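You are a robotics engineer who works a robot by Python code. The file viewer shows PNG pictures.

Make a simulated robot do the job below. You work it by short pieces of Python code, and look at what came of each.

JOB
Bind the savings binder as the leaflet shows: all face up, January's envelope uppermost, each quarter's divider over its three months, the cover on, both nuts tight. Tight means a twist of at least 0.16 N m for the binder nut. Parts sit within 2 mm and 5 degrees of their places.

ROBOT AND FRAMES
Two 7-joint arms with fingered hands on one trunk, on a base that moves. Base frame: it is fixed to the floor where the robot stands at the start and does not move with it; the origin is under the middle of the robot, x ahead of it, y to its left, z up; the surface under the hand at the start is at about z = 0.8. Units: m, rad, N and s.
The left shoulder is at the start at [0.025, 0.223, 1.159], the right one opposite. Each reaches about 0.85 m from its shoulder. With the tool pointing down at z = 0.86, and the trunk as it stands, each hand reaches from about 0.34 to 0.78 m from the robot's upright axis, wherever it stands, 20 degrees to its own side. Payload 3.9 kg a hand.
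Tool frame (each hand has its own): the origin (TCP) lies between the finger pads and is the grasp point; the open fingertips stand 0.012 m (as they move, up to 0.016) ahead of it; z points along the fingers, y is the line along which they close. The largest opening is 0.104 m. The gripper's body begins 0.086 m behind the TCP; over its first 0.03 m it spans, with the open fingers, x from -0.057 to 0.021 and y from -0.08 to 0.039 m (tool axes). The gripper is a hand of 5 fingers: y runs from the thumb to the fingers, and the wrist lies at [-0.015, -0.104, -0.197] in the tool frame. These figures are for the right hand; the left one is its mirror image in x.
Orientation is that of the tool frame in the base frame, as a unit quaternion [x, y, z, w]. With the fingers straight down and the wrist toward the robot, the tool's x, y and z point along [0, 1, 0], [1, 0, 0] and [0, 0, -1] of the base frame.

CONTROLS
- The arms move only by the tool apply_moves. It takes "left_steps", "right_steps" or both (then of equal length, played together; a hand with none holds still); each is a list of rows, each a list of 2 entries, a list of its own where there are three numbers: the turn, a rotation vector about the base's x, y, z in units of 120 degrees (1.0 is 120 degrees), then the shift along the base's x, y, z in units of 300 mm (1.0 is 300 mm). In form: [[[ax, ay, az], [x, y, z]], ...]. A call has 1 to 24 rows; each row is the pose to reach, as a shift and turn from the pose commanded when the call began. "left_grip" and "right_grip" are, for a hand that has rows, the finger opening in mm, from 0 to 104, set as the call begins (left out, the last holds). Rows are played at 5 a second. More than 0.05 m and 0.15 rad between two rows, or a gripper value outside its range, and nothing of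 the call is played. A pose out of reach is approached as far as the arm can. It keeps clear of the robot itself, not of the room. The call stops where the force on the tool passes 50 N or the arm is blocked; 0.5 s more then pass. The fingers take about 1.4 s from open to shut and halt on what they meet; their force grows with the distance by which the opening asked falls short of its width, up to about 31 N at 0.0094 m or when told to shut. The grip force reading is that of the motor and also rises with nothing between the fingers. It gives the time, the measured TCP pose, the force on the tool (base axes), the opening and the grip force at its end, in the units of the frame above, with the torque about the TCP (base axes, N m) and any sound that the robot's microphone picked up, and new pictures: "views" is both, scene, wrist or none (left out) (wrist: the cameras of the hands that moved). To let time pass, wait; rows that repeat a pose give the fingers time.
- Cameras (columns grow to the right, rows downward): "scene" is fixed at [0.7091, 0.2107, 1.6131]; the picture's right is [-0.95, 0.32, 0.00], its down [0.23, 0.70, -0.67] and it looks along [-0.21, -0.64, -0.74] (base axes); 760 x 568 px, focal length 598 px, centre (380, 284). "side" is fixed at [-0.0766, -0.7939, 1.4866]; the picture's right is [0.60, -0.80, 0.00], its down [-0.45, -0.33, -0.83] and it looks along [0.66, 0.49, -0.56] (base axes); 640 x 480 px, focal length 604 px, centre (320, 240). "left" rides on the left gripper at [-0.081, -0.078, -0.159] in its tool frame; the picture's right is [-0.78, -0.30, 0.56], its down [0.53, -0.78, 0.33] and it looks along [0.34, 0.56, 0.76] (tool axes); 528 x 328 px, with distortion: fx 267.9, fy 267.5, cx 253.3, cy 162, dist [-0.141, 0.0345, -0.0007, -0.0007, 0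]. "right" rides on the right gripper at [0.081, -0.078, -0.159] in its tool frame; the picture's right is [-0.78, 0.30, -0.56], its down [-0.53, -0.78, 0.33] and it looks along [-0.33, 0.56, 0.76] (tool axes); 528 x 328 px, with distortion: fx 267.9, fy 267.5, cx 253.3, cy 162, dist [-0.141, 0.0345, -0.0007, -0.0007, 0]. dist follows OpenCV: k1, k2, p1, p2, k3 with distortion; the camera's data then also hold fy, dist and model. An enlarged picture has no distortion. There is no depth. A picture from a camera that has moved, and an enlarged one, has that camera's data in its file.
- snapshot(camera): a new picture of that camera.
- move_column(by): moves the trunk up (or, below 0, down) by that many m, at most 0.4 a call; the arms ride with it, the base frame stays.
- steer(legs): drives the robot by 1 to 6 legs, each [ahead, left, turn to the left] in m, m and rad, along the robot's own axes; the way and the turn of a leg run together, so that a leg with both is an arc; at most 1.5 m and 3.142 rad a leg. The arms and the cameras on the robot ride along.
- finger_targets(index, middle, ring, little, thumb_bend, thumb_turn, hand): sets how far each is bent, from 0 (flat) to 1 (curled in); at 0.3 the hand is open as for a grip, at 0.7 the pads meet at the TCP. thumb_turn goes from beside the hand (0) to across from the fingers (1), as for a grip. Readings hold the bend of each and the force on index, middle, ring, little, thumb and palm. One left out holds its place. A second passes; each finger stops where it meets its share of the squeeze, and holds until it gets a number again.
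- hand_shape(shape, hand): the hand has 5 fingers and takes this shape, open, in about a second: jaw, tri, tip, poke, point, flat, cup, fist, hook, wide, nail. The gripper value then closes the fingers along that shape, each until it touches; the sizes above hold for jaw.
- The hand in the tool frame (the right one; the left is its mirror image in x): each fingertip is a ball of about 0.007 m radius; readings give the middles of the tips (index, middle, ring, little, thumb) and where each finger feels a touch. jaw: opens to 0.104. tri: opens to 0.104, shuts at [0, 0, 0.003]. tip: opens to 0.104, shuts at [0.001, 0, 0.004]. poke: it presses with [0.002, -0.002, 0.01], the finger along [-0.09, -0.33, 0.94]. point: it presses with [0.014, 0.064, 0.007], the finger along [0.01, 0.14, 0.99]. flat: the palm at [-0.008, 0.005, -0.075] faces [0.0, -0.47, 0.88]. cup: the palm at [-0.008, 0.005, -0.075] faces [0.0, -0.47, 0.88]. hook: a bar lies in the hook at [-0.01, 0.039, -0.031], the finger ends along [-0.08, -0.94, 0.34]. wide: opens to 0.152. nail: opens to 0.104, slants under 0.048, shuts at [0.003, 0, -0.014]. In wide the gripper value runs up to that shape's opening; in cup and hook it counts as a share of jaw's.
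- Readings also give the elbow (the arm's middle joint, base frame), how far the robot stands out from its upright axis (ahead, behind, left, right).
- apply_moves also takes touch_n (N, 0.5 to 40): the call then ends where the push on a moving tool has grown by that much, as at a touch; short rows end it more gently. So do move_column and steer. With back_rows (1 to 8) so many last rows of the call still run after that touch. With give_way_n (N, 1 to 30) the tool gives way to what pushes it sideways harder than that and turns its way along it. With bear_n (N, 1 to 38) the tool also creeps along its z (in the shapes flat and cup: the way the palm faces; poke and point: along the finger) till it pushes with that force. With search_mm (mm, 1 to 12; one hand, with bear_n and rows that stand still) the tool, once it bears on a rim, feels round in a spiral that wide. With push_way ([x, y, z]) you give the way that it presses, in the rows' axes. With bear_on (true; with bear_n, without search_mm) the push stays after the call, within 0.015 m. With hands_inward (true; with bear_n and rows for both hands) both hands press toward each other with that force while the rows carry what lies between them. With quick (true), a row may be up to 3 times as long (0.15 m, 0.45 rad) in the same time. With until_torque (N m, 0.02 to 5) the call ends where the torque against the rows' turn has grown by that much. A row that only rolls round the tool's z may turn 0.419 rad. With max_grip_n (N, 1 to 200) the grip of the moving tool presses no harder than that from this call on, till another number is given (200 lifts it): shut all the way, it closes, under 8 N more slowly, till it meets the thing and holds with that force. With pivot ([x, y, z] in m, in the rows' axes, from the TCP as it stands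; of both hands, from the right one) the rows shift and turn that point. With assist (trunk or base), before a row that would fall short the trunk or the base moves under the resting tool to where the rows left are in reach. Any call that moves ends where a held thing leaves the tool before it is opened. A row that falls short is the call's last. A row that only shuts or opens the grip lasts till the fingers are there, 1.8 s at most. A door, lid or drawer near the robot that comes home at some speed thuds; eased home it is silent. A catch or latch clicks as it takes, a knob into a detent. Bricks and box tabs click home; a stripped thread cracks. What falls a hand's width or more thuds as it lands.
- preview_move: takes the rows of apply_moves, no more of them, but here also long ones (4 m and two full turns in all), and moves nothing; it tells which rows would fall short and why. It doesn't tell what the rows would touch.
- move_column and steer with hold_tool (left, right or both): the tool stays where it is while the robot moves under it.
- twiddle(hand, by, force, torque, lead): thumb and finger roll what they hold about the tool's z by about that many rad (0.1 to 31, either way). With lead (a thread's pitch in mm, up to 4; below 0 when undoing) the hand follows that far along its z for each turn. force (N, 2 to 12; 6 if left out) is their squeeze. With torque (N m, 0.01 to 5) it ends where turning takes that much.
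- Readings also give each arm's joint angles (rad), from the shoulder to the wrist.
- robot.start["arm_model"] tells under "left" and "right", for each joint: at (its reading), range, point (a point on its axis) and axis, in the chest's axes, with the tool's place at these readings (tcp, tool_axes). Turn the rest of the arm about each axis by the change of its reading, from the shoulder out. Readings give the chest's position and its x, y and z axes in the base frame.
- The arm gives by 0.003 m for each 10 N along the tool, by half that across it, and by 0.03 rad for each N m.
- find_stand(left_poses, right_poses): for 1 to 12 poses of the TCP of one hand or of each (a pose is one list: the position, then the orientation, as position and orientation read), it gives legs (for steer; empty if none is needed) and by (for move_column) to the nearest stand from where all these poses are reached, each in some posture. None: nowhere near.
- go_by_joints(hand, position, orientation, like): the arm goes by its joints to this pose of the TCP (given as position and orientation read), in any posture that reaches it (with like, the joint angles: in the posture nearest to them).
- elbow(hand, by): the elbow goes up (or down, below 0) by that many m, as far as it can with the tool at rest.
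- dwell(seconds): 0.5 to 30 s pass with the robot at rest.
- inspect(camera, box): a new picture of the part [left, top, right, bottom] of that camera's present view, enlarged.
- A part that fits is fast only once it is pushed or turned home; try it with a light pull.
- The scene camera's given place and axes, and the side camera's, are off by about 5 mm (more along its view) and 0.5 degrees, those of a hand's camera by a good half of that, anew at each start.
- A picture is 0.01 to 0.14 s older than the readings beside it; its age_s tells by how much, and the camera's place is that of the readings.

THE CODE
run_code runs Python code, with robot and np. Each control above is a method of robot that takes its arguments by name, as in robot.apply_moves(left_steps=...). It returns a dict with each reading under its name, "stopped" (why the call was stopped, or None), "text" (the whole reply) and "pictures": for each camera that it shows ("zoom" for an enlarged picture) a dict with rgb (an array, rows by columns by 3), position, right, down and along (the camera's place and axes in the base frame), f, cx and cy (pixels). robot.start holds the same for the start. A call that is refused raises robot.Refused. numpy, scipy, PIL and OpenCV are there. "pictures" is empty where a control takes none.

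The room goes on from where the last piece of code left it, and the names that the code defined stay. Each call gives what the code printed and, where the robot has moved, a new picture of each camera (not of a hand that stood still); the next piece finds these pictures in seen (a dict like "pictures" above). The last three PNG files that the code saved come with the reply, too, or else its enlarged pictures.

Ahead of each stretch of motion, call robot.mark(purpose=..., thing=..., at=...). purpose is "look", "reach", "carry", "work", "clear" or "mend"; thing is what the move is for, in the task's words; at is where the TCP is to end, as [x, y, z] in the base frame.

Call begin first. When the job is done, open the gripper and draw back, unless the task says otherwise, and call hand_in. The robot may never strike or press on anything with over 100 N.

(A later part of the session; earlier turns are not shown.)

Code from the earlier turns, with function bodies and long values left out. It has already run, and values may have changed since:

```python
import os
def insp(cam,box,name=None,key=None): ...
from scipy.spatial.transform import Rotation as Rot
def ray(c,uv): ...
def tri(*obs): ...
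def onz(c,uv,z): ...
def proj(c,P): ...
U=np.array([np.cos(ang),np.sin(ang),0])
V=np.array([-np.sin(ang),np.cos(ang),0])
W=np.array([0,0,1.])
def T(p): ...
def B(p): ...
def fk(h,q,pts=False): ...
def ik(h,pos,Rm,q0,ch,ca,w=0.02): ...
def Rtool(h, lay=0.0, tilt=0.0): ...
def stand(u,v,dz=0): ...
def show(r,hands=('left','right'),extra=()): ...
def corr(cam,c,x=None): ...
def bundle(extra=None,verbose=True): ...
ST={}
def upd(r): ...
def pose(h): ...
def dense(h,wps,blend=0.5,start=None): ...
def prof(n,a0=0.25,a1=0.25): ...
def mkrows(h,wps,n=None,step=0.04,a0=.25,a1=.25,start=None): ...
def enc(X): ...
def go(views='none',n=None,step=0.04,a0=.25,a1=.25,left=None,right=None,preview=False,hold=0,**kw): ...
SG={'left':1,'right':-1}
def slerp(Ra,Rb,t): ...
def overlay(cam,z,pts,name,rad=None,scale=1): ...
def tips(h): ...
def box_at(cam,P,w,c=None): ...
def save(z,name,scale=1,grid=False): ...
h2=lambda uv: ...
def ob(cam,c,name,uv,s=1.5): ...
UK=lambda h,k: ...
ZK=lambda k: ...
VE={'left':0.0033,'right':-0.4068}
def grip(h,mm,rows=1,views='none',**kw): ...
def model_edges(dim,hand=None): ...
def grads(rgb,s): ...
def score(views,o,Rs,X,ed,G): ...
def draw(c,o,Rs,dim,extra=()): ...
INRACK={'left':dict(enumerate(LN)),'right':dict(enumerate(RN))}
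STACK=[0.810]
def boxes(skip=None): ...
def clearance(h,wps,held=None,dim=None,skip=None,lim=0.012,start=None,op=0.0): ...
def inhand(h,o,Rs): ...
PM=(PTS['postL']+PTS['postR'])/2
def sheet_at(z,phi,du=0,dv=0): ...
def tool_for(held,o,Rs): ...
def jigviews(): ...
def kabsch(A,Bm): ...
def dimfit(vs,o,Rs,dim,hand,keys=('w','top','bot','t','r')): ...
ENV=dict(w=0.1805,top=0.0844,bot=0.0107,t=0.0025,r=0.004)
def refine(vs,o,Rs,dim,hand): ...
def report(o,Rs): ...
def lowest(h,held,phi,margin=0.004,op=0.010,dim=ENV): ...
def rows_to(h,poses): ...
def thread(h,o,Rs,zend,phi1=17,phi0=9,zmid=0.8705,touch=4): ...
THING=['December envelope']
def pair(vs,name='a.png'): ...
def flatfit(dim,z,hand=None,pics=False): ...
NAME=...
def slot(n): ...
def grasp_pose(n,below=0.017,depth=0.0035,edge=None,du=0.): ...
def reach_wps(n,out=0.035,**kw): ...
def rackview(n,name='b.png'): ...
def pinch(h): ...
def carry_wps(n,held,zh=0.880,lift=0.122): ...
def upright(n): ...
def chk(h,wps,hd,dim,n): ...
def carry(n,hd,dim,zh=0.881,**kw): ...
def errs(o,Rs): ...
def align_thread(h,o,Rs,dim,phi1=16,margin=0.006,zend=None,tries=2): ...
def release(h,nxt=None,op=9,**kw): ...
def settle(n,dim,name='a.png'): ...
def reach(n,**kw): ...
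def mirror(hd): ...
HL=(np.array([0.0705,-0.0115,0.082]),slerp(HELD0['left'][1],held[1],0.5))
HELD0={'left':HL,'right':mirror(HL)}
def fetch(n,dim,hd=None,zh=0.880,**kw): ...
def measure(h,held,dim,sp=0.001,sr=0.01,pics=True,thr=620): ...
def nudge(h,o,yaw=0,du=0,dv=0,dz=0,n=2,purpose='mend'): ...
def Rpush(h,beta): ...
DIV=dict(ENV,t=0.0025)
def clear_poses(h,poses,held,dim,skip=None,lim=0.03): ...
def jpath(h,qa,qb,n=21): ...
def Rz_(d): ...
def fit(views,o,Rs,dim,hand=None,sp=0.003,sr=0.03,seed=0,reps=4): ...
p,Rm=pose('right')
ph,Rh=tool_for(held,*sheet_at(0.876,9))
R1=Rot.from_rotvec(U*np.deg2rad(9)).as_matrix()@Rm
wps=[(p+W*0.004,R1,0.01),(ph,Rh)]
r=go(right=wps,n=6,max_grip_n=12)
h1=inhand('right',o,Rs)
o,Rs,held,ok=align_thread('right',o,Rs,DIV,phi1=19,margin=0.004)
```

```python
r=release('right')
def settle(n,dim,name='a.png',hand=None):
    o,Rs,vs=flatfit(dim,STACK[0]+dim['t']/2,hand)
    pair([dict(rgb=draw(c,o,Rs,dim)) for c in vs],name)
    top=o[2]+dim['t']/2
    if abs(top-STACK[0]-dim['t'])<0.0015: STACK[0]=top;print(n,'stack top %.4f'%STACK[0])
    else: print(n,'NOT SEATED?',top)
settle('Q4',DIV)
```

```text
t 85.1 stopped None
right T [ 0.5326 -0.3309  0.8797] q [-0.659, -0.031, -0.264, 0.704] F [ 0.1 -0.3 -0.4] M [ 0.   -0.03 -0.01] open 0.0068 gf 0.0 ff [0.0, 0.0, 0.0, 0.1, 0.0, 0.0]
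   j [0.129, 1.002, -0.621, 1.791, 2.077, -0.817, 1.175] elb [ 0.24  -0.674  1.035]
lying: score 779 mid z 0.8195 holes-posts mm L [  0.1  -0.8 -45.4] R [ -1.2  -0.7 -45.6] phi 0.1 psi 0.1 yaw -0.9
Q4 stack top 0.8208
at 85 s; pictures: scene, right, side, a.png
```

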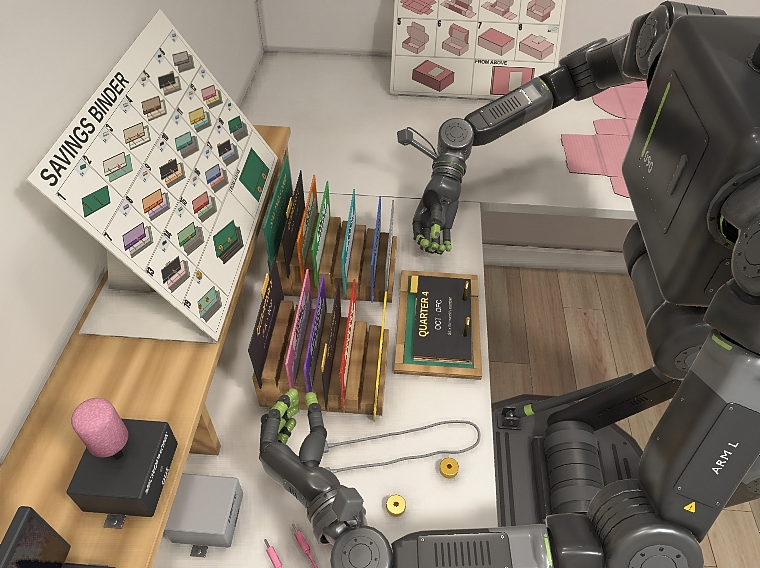

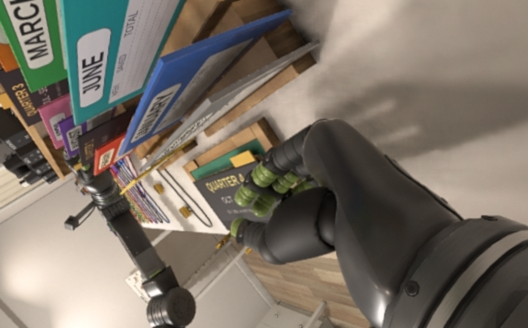

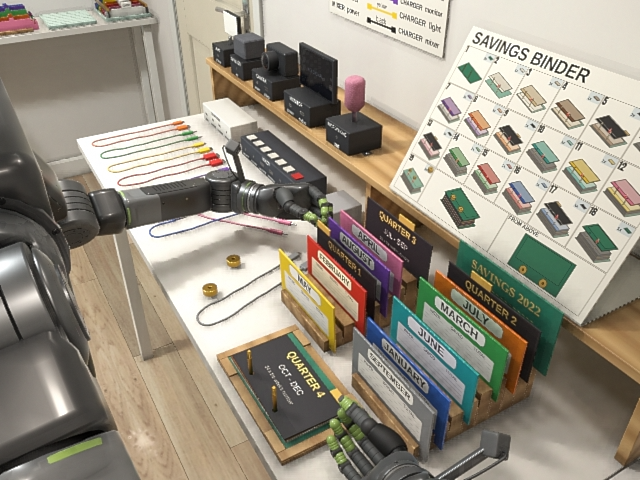

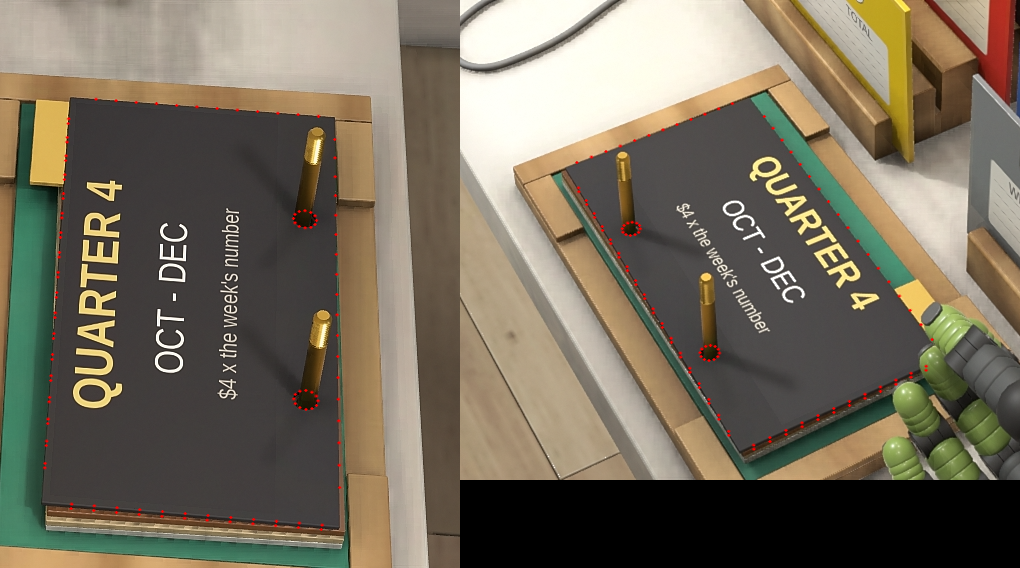

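```python
DIV['t']=0.002
def simq(h,X,q=None,start=None):
    ch=np.array(ST['chest position']);ca=np.array(ST['chest axes']).T
    p0,R0=pose(h) if start is None else start;q=np.array(ST[h+'_joint angles']) if q is None else q;Q=[]
    for x in X:
        q,e,er,Pj=ik(h,p0+x[:3],Rot.from_rotvec(x[3:]).as_matrix()@R0,q,ch,ca,0.01);Q.append(np.r_[q,e,T(Pj[3])[2]])
    Q=np.array(Q);print('sim J6 max %.2f err %.4f elbow zmin %.3f end'%(Q[:,5].max(),Q[:,7].max(),Q[:,8].min()),Q[-1,:7].round(2));return Q
def reach(n,**kw):
    THING[0]=NAME[n];h,k=slot(n);p,Rm=pose(h)
    if T(p)[0]<0.58:
        h,wps=reach_wps(n,**kw);args=dict(step=0.035,a0=.15,a1=.5)
    else:
        pg,Rg=grasp_pose(n,**kw);wps=[(pg+V*SG[h]*0.026,Rg,0.008),(pg,Rg)];args=dict(n=7,a0=.2,a1=.55)
    print('clear',clearance(h,wps,skip=n,op=0.008,lim=0.008))
    Q=simq(h,mkrows(h,wps,**args))
    if Q[:,5].max()>-0.25 or Q[:,7].max()>0.001: print('WRIST RISK');return None
    robot.mark(purpose='reach',thing=THING[0],at=wps[-1][0].tolist())
    r=go(**{h:wps},**args);show(r,(h,));print('err',T(pose(h)[0]-wps[-1][0])*1000)
    rackview(n);return r
def locate(n,name='c.png',dim=None):
    h,k=slot(n);dim=dim or (DIV if n[0]=='Q' else ENV)
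    o=B([UK(h,k),VE[h]-SG[h]*0.09,ZK(k)-0.0844]);Rs=np.c_[W,V,-U];c=o+W*0.04
    vs=[corr('scene',insp('scene',box_at('scene',c,190))),corr('side',insp('side',box_at('side',c,170)))]
    return vs,o,Rs
r=reach('Sep',depth=0.004)
```

```text
clear {'hand-Jan': (-6.0, 1.0, 6)}
sim J6 max -0.80 err 0.0000 elbow zmin 0.946 end [-0.03  0.57 -0.06  1.42  2.29 -0.97 -0.24]
t 89.0 stopped None
right T [ 0.6087 -0.4006  0.8823] q [0.59, 0.39, 0.588, -0.392] F [ 0.7 -0.3  0.2] M [-0.03  0.01 -0.03] open 0.008 gf 0.0 ff [0.0, 0.3, 0.0, 0.1, 0.0, 0.0]
   j [-0.031, 0.581, -0.07, 1.438, 2.293, -0.953, -0.232] elb [ 0.21  -0.583  0.947]
err [ 1.761   2.1509 -1.3   ]
at 89 s; pictures: scene, right, side, b.png
```

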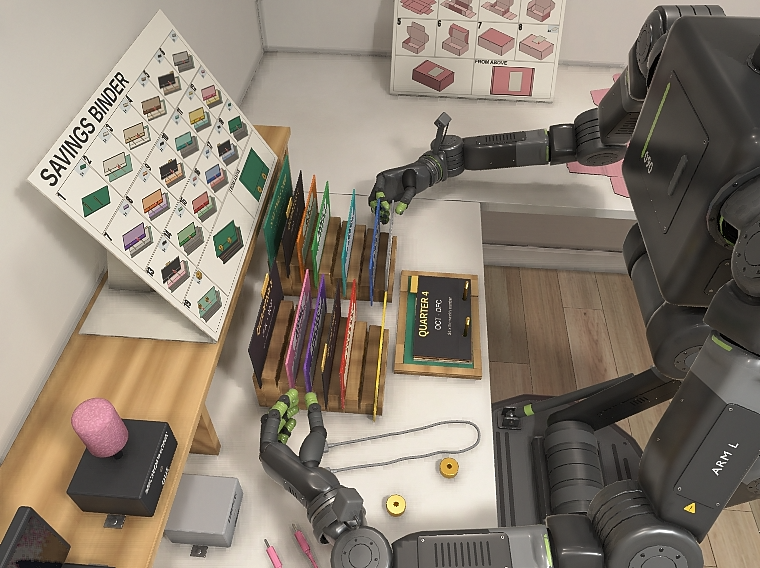

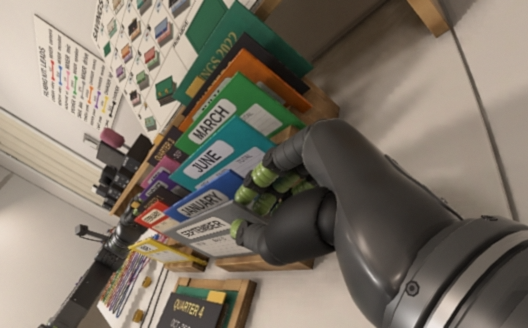

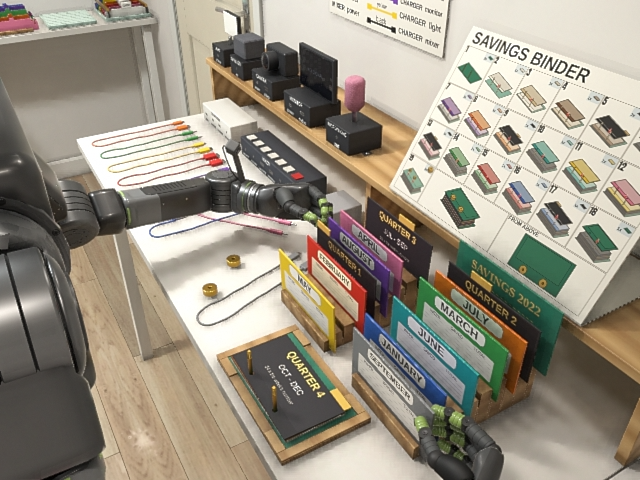

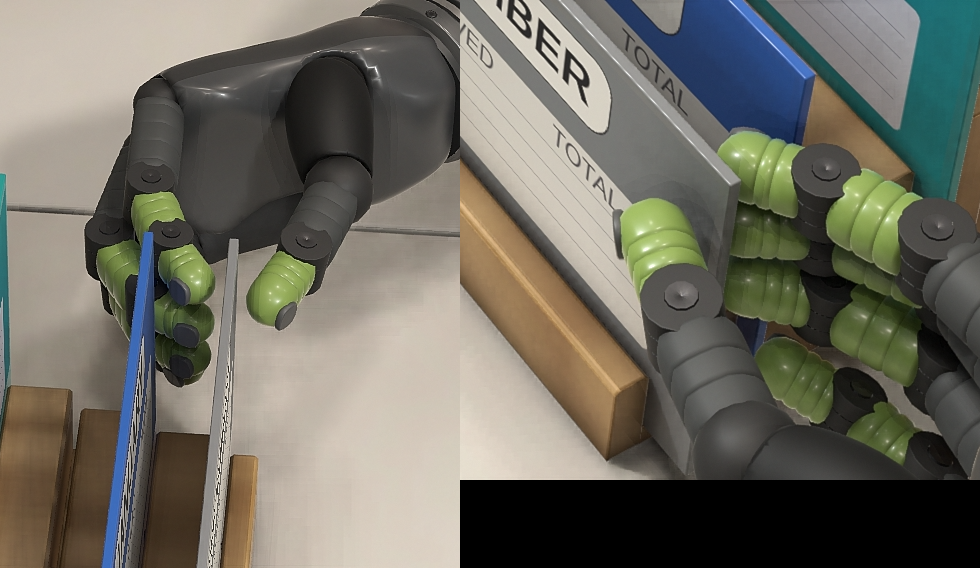

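```python
GF=[13]
def pinch(h):
    r=grip(h,0,max_grip_n=GF[0])
    ff=r[h+'_finger forces'];print('pinch',ff,r[h+'_opening'],r.get(h+'_touch'),r['stopped'])
    return ff[0]>2.5 and ff[4]>5 and ff[1]>0.5
def fetch(n,dim,hd=None,zh=0.884,**kw):
    h,k=slot(n);hd=HELD0[h] if hd is None else hd
    _,wps=carry_wps(n,hd,zh,**kw);c=chk(h,wps,upright(n),dim,n);print('clear',c)
    if any(v[0]<2 and not (k_.startswith('hand') and v[1]<0.2 and v[2] in(6,19)) for k_,v in c.items() if k_ not in('sheet-pL','sheet-pR')): print('PATH TIGHT');return None
    Q=simq(h,mkrows(h,wps,None,0.038,.28,.22))
    if Q[:,5].max()>-0.2 or Q[:,7].max()>0.001: print('WRIST RISK');return None
    if not pinch(h): print('NO GRIP');return None
    del INRACK[h][k]
    r=carry(n,hd,dim,zh,**kw);print(r[h+'_fingertips'])
    o,Rs=measure(h,hd,dim,0.003,0.03,thr=550);print(inhand(h,o,Rs))
    return o,Rs
HELD0['right']=(np.array([-0.068,0.0,0.084]),HELD0['right'][1])
res=fetch('Sep',ENV)
```

```text
clear {'sheet-table': (4.0, 0.0, 0)}
sim J6 max -0.41 err 0.0000 elbow zmin 0.947 end [ 0.36  1.06 -0.86  2.    1.72 -0.71  1.88]
pinch [6.7, 2.1, 3.7, 0.0, 11.4, 0.0] 0.0001 [[0.0063, 0.0004, 0.0035], [-0.0112, 0.0014, 0.0045], [-0.0278, 0.0009, 0.0008], None, [-0.0004, -0.0022, 0.0029]] None
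t 94.4 stopped None
right T [ 0.5323 -0.289   0.8971] q [0.701, -0.092, 0.217, -0.673] F [ 0.2 -0.  -0.2] M [-0.02 -0.01  0.02] open 0.0001 gf 12.9 ff [9.4, 1.2, 2.5, 0.0, 12.8, 0.0]
   j [0.394, 1.087, -0.915, 2.014, 1.726, -0.677, 1.892] elb [ 0.274 -0.684  1.073]
[[0.0075, 0.0017, 0.0033], [-0.0107, 0.0013, 0.0035], [-0.0265, -0.0004, 0.0005], None, [-0.0008, -0.0025, 0.0038]]
[[0.0057, 0.0058, 0.0039], [-0.0113, 0.006, 0.0041], [-0.0276, 0.0036, 0.0001], [-0.0433, 0.0041, -0.0116], [-0.0004, -0.0069, 0.0037]]
score 886 holes-posts mm L [-1.  -1.5 20.7] R [-4.1 -1.3 23.7] phi 5.6 psi -2.2 yaw -2.2
(array([-0.0695, -0.0027,  0.0833]), array([[ 0.9965, -0.0112,  0.0827],
       [ 0.0831,  0.0368, -0.9959],
       [ 0.0081,  0.9993,  0.0376]]))
at 94 s; pictures: scene, right, side, a.png
```

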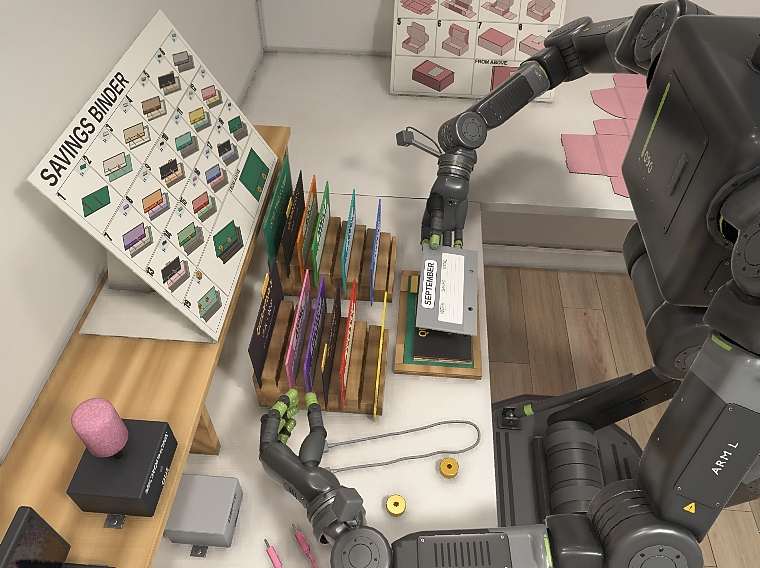

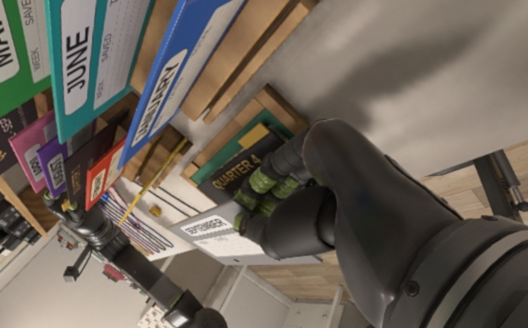

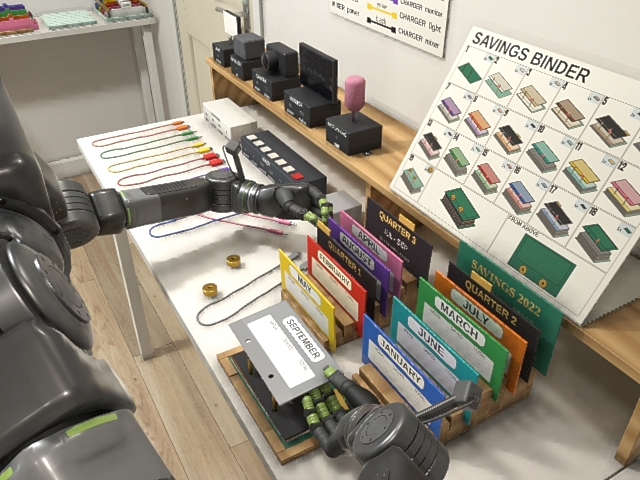

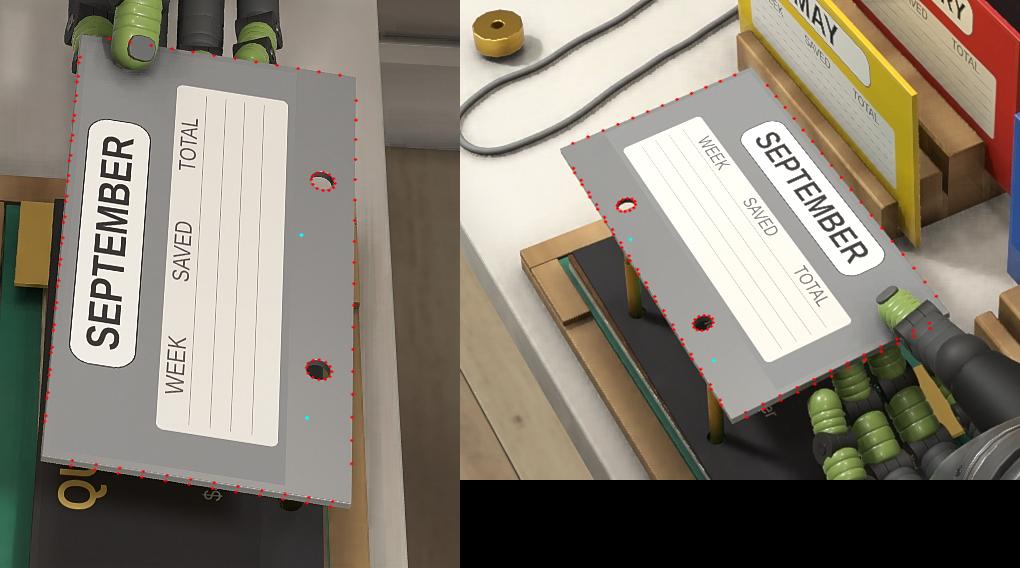

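```python
def align_thread(h,o,Rs,dim,phi1=18,margin=0.004,zend=None,tries=2,need=-0.0025):
    held=inhand(h,o,Rs)
    for i in range(tries):
        e=np.array(errs(o,Rs))
        if np.abs(e[:,:2]).max()<=0.002 and o[2]<0.876:break
        ph,Rh=tool_for(held,*sheet_at(0.871,9))
        robot.mark(purpose='carry',thing=THING[0],at=ph.tolist())
        r=go(**{h:[(ph,Rh)]},n=4 if o[2]>0.876 else 2,a0=.2,a1=.5)
        o,Rs=measure(h,held,dim,0.0015,0.015,thr=550);h1=inhand(h,o,Rs)
        print(' in-hand change mm',np.round((h1[0]-held[0])*1000,1),'deg',np.round(np.rad2deg(Rot.from_matrix(h1[1]@held[1].T).as_rotvec()),1),r[h+'_fingertips'][0]);held=h1
    e=np.array(errs(o,Rs))
    if np.abs(e[:,:2]).max()>0.002 or e[:,2].min()<0.0015:
        print('NOT ALIGNED');return o,Rs,held,False
    ze=lowest(h,held,phi1,margin,dim=dim) if zend is None else zend;print('zend',ze)
    r,held=thread(h,o,Rs,ze,phi1,zmid=min(0.8705,o[2]-0.0005));show(r,(h,))
    o,Rs=measure(h,held,dim,0.0015,0.015,thr=520);e=np.array(errs(o,Rs))
    ok=e[:,2].max()<need and np.abs(e[:,:2]).max()<0.0018
    print('threaded',ok)
    return o,Rs,held,ok
def place(n,res,dim,nxt=None,**kw):
    h,k=slot(n)
    o,Rs,held,ok=align_thread(h,*res,dim,**kw);LAST[:]=[o,Rs,held]
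    if ok:
        os.replace('a.png','c.png')
        release(h,nxt);settle(n,dim)
    return ok
LAST=[]
ok=place('Sep',res,ENV,'Jul')
```

```text
score 974 holes-posts mm L [0.3 1.2 5.5] R [0.4 1.3 5.8] phi 9.1 psi -0.2 yaw 0.1
 in-hand change mm [-0.8  0.9 -1.3] deg [-0.2 -0.  -0. ] [0.0057, 0.0058, 0.0039]
zend 0.854
t 97.4 stopped None
right T [ 0.5359 -0.2855  0.8769] q [0.692, 0.001, 0.278, -0.667] F [-1.1  0.3 -0.2] M [ 0.01 -0.02  0.03] open 0.0001 gf 13.0 ff [9.3, 1.1, 2.5, 0.0, 12.8, 0.1]
   j [0.297, 1.038, -0.888, 1.937, 1.812, -0.557, 1.52] elb [ 0.267 -0.676  1.05 ]
score 819 holes-posts mm L [ -0.8  -0.9 -10.5] R [ -0.4  -0.8 -10.6] phi 18.0 psi 0.1 yaw 0.2
threaded True
clear {}
t 102.5 stopped None
right T [ 0.7506 -0.4476  0.9296] q [0.587, 0.392, 0.589, -0.393] F [-0.7  0.9  0.2] M [ 0.01 -0.02 -0.02] open 0.0086 gf 0.0 ff [0.0, 0.0, 0.0, 0.0, 0.0, 0.0]
   j [0.548, 0.572, -0.271, 0.859, 2.307, -1.127, -0.218] elb [ 0.361 -0.577  0.994]
lying: score 971 mid z 0.8221 holes-posts mm L [  0.1  -0.8 -43. ] R [ -1.3  -0.8 -43. ] phi -0.0 psi -0.0 yaw -1.0
Sep stack top 0.8235
at 103 s; pictures: scene, right, side, c.png, a.png
```

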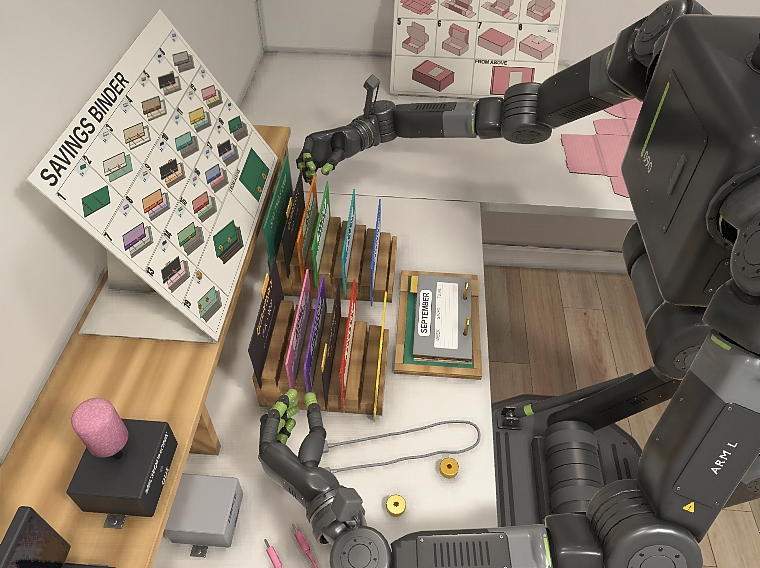

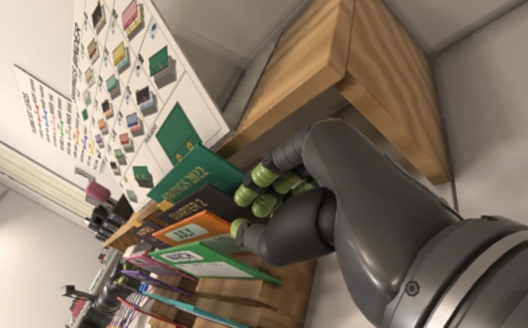

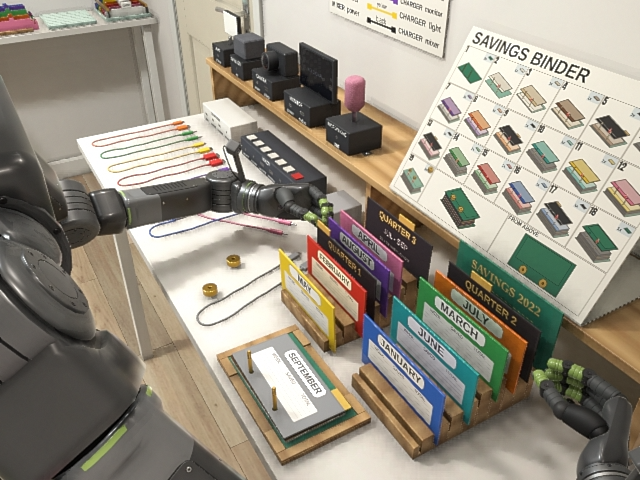

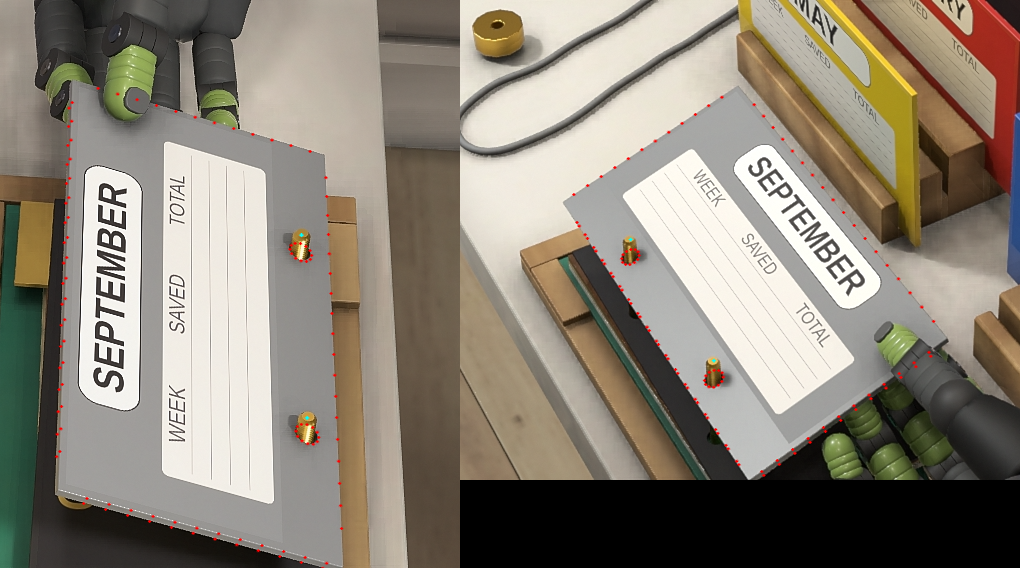

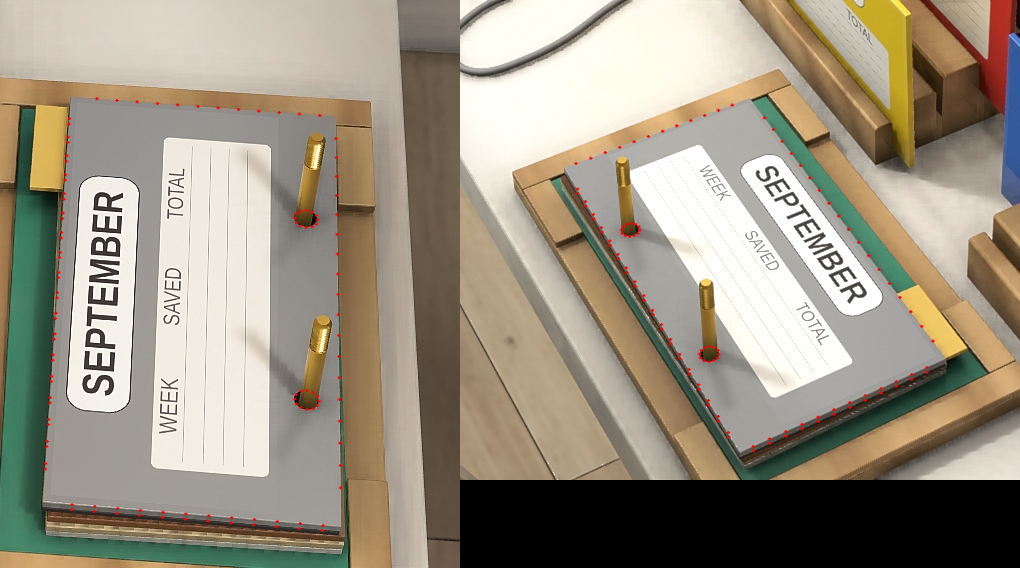

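```python
_thread=thread
def thread(h,o,Rs,zend,phi1=17,phi0=9,zmid=0.8705,touch=4):
    d=o-PM;d[2]=0
    return _thread(h,o-0.35*d,Rs,zend,phi1,phi0,zmid,touch)
r=reach('Aug',depth=0.0035)
```

```text
clear {'hand-Q1': (1.8, 0.86, 19), 'hand-Apr': (-5.5, 1.0, 6)}
sim J6 max -0.91 err 0.0000 elbow zmin 0.945 end [ 0.28  0.49 -0.19  1.26  2.16 -0.91 -0.12]
t 104.9 stopped None
left T [ 0.7052 -0.0003  0.9154] q [-0.589, -0.39, 0.589, -0.392] F [-1.3  0.5 -1. ] M [-0.02  0.02 -0.03] open 0.0064 gf 0.0 ff [0.1, 0.0, 0.0, 0.1, 0.0, 0.0]
   j [0.284, 0.497, -0.197, 1.264, 2.175, -0.909, -0.119] elb [0.299 0.195 0.944]
err [ 0.4318 -0.0675 -0.2   ]
at 105 s; pictures: scene, left, side, b.png
```

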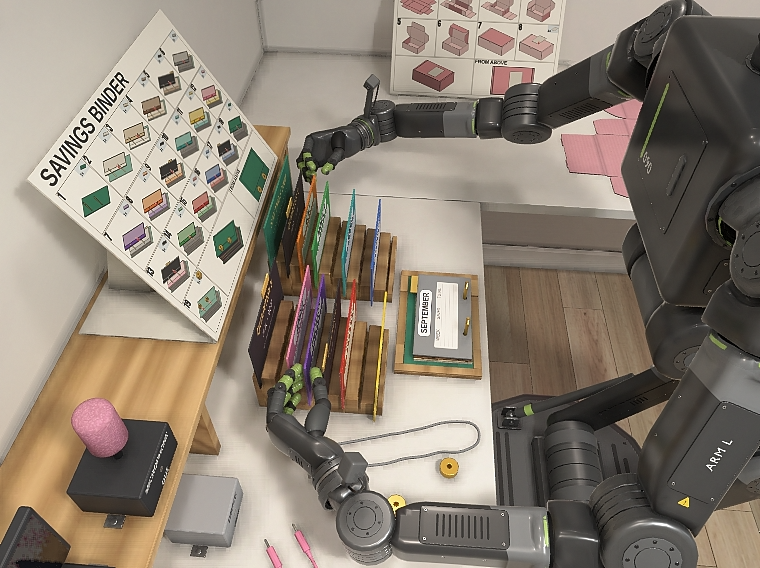

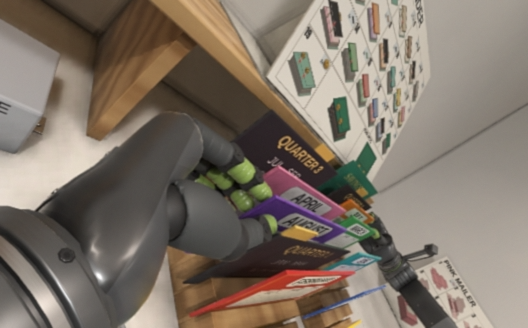

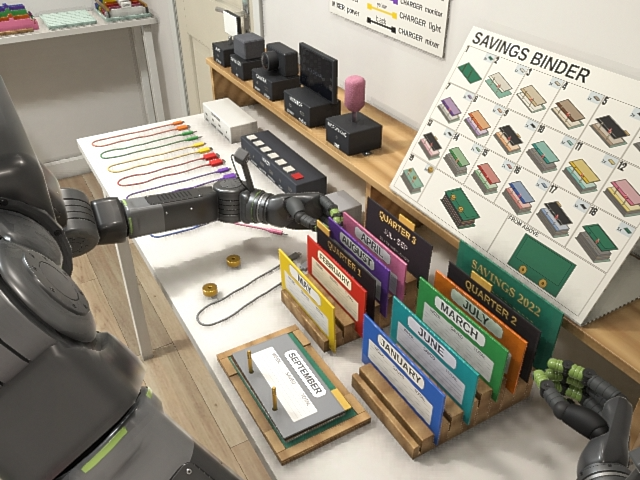

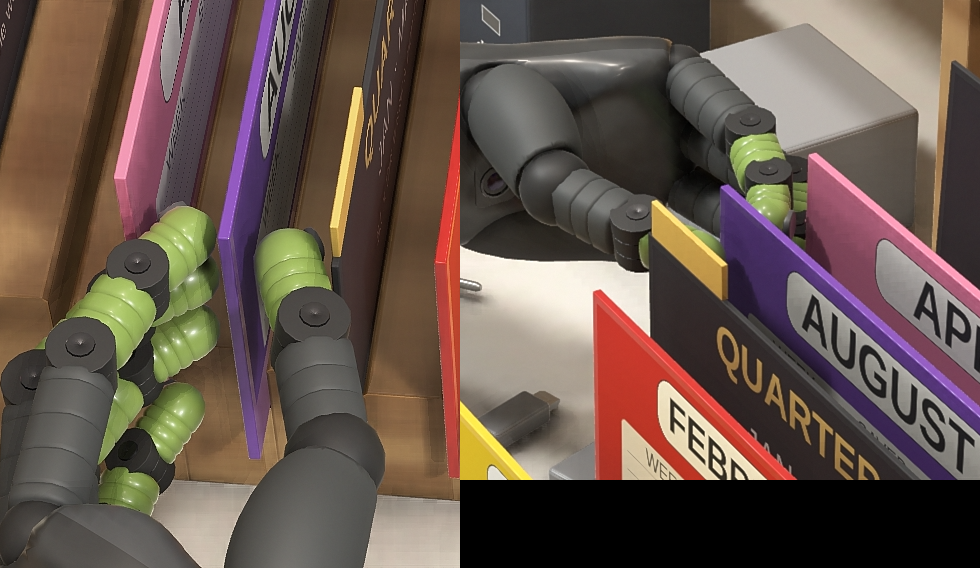

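```python
HELD0['right']=(np.array([-0.069,-0.002,0.0845]),slerp(LAST[2][1],HELD0['right'][1],0.3))
HELD0['left']=(np.array([0.069,-0.006,0.084]),slerp(mirror(HELD0['right'])[1],HL[1],0.5))
res=fetch('Aug',ENV,zh=0.882)
if res: ok=place('Aug',res,ENV,'Q3')
```

```text
clear {'sheet-pL': (9.5, 1.0, 81), 'sheet-pR': (8.8, 1.0, 27)}
sim J6 max -0.47 err 0.0000 elbow zmin 0.946 end [ 0.35  0.94 -0.86  2.03  1.46 -0.71  2.04]
pinch [7.2, 4.0, 4.0, 0.0, 13.3, 0.1] 0.0 [[-0.0041, 0.0012, 0.0047], [0.0126, 0.0011, 0.0044], [0.0274, 0.0001, 0.0007], None, [0.0001, -0.0025, 0.0033]] None
t 110.9 stopped None
left T [ 0.5346 -0.1142  0.8929] q [-0.213, -0.676, 0.704, 0.037] F [ 0.1 -0.6  0.5] M [ 0.01 -0.03  0.01] open 0.0 gf 13.3 ff [9.0, 2.3, 2.0, 0.0, 13.2, 0.0]
   j [0.41, 0.983, -0.955, 2.037, 1.492, -0.642, 2.035] elb [0.292 0.305 1.045]
[[-0.0065, 0.0017, 0.0047], [0.0094, -0.0003, 0.0042], [0.0265, -0.0019, 0.0004], None, [0.0, -0.0023, 0.0035]]
[[-0.0058, 0.0061, 0.0051], [0.0112, 0.0051, 0.0039], [0.0269, 0.0028, 0.0002], [0.0414, 0.0021, -0.0135], [-0.0001, -0.0071, 0.0026]]
score 857 holes-posts mm L [-1.1 -2.3 19.4] R [ 0.5 -2.3 20.8] phi 7.3 psi -1.0 yaw 1.1
(array([ 0.0679, -0.01  ,  0.0867]), array([[-0.992 , -0.0154, -0.1255],
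       [ 0.1251,  0.0269, -0.9918],
       [ 0.0187, -0.9995, -0.0248]]))
score 864 holes-posts mm L [ 2.3 -1.5  3.6] R [ 3.6 -1.5  3.4] phi 13.0 psi 0.1 yaw 1.0
 in-hand change mm [-1.9  4.1  2.3] deg [-0.4 -0.9  4.5] [-0.0089, 0.0055, 0.005]
score 865 holes-posts mm L [-0.1  0.1  3.7] R [0.3 0.2 1.8] phi 10.2 psi 1.3 yaw 0.3
 in-hand change mm [-0.4  4.   0.4] deg [-1.6 -0.4  0.8] [-0.0089, 0.0055, 0.005]
zend 0.851
t 115.0 stopped None
left T [ 0.533  -0.1113  0.8698] q [-0.26, -0.656, 0.708, 0.019] F [ 0.3 -1.1  1.1] M [ 0.04 -0.04  0.  ] open 0.0 gf 12.8 ff [9.4, 2.1, 2.3, 0.1, 13.3, 0.0]
   j [0.38, 0.963, -0.981, 1.965, 1.562, -0.571, 1.806] elb [0.288 0.302 1.035]
score 789 holes-posts mm L [ -1.2   0.5 -14.3] R [ -0.4   0.7 -18.4] phi 14.9 psi 2.9 yaw 0.6
threaded True
clear {'hand-shelf': (4.4, 1.0, 8), 'hand-legL': (6.9, 1.0, 8)}
t 119.5 stopped None
left T [0.7794 0.0418 0.9395] q [-0.588, -0.393, 0.589, -0.391] F [0.1 0.  0.8] M [0.02 0.03 0.02] open 0.01 gf 0.1 ff [0.0, 0.1, 0.0, 0.0, 0.1, 0.1]
   j [0.595, 0.499, -0.281, 0.88, 2.225, -1.049, -0.169] elb [0.379 0.193 0.988]
lying: score 875 mid z 0.8251 holes-posts mm L [ -1.4   0.6 -40.1] R [  0.    0.7 -39.9] phi -0.0 psi -0.1 yaw 1.0
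Aug stack top 0.8265
at 120 s; pictures: scene, left, side, c.png, a.png
```

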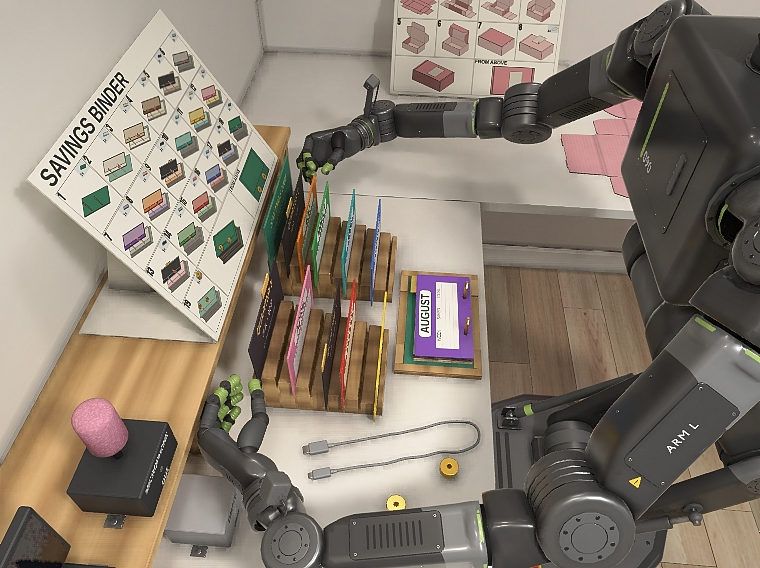

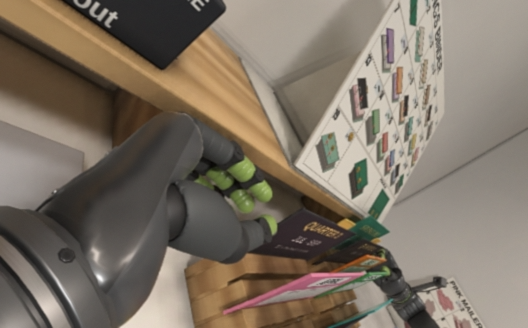

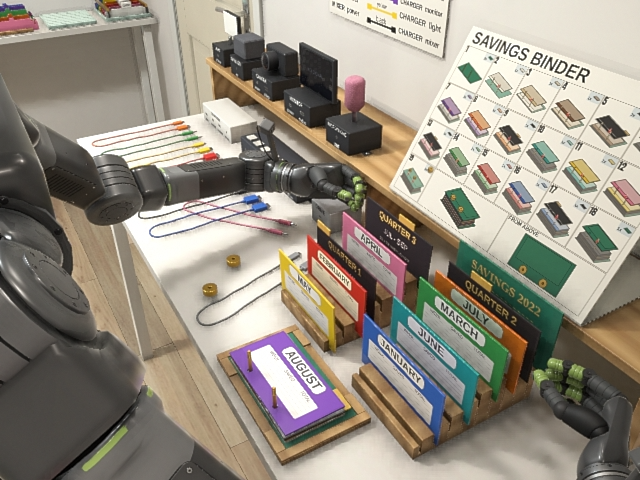

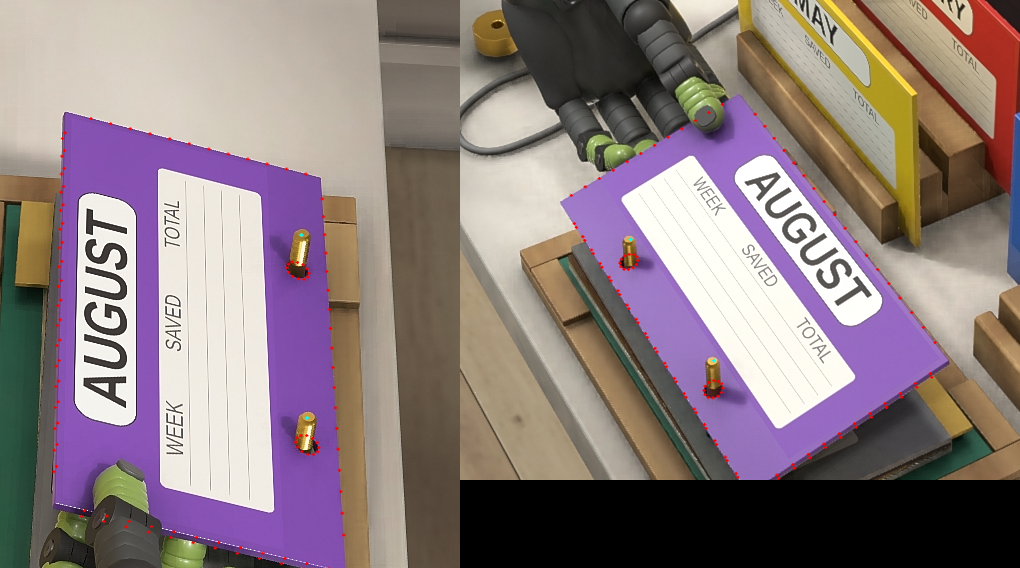

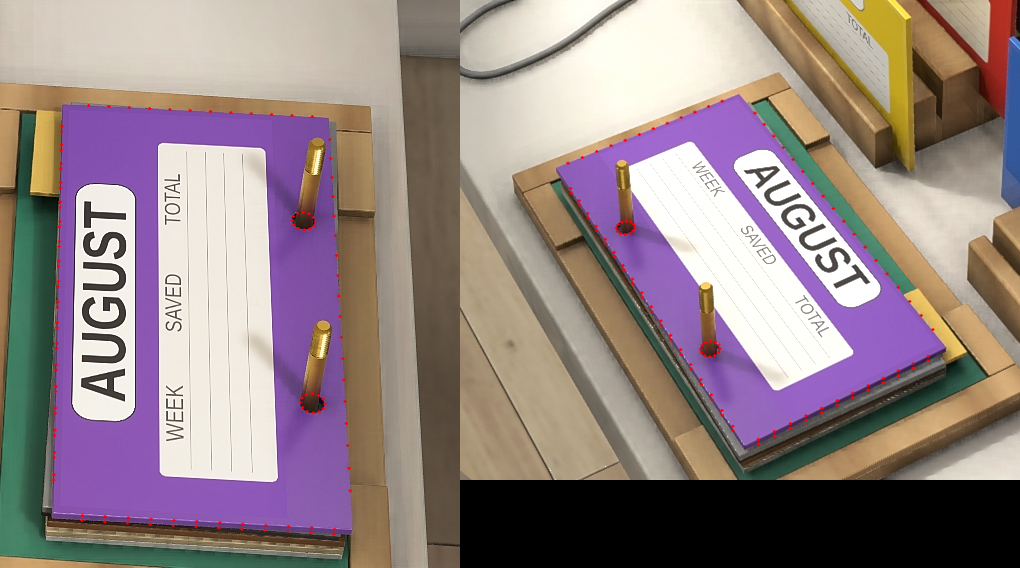

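```python
z=insp('scene',box_at('scene',B([0.80,0.06,0.93]),127),key='s_k');save(z,'a.png')
z=insp('right',[225,0,475,200],key='r_sh');save(z,'b.png',2)
z=insp('side',[520,290,640,450],key='d_sh');save(z,'c.png',1)
```

```text
at 120 s; pictures: a.png, b.png, c.png
```

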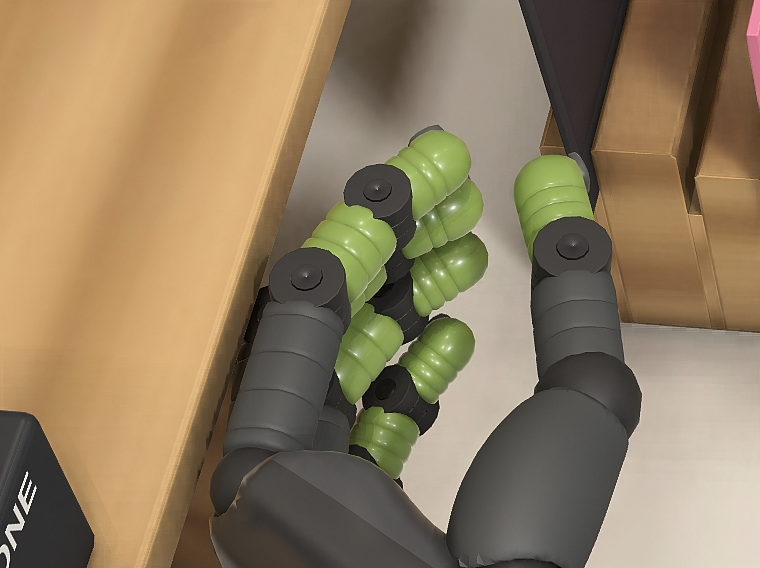

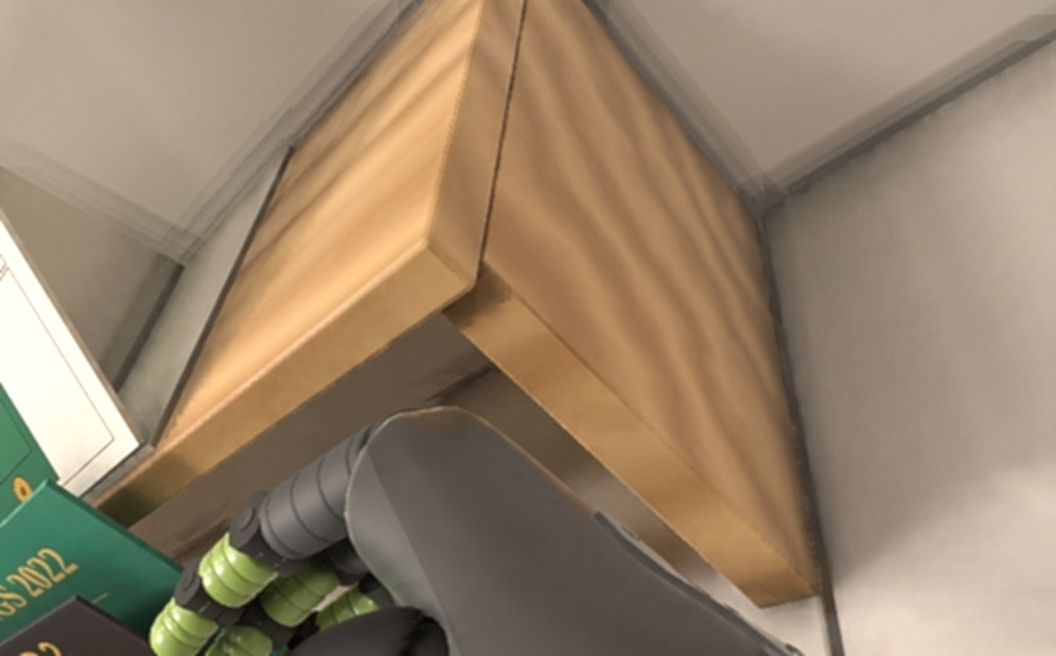

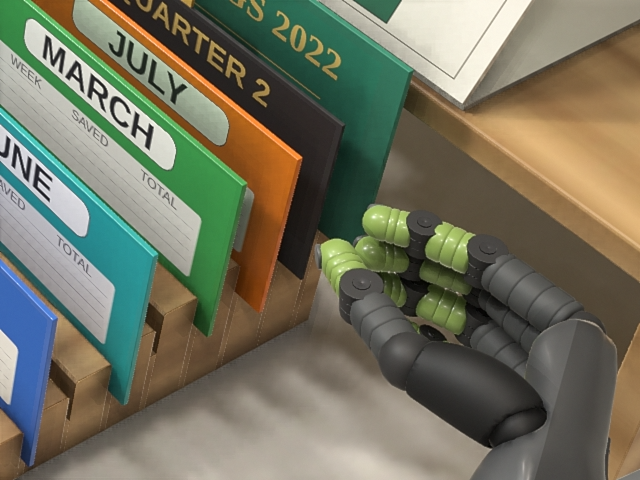

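```python
z=insp('scene',[240,110,367,205],key='s_sh');save(z,'a.png')
z=insp('side',box_at('side',B([0.80,0.05,0.93]),107),key='d_k');save(z,'b.png')
z=insp('left',[110,20,350,250],key='l_k');save(z,'c.png',2)
```

```text
at 120 s; pictures: a.png, b.png, c.png
```

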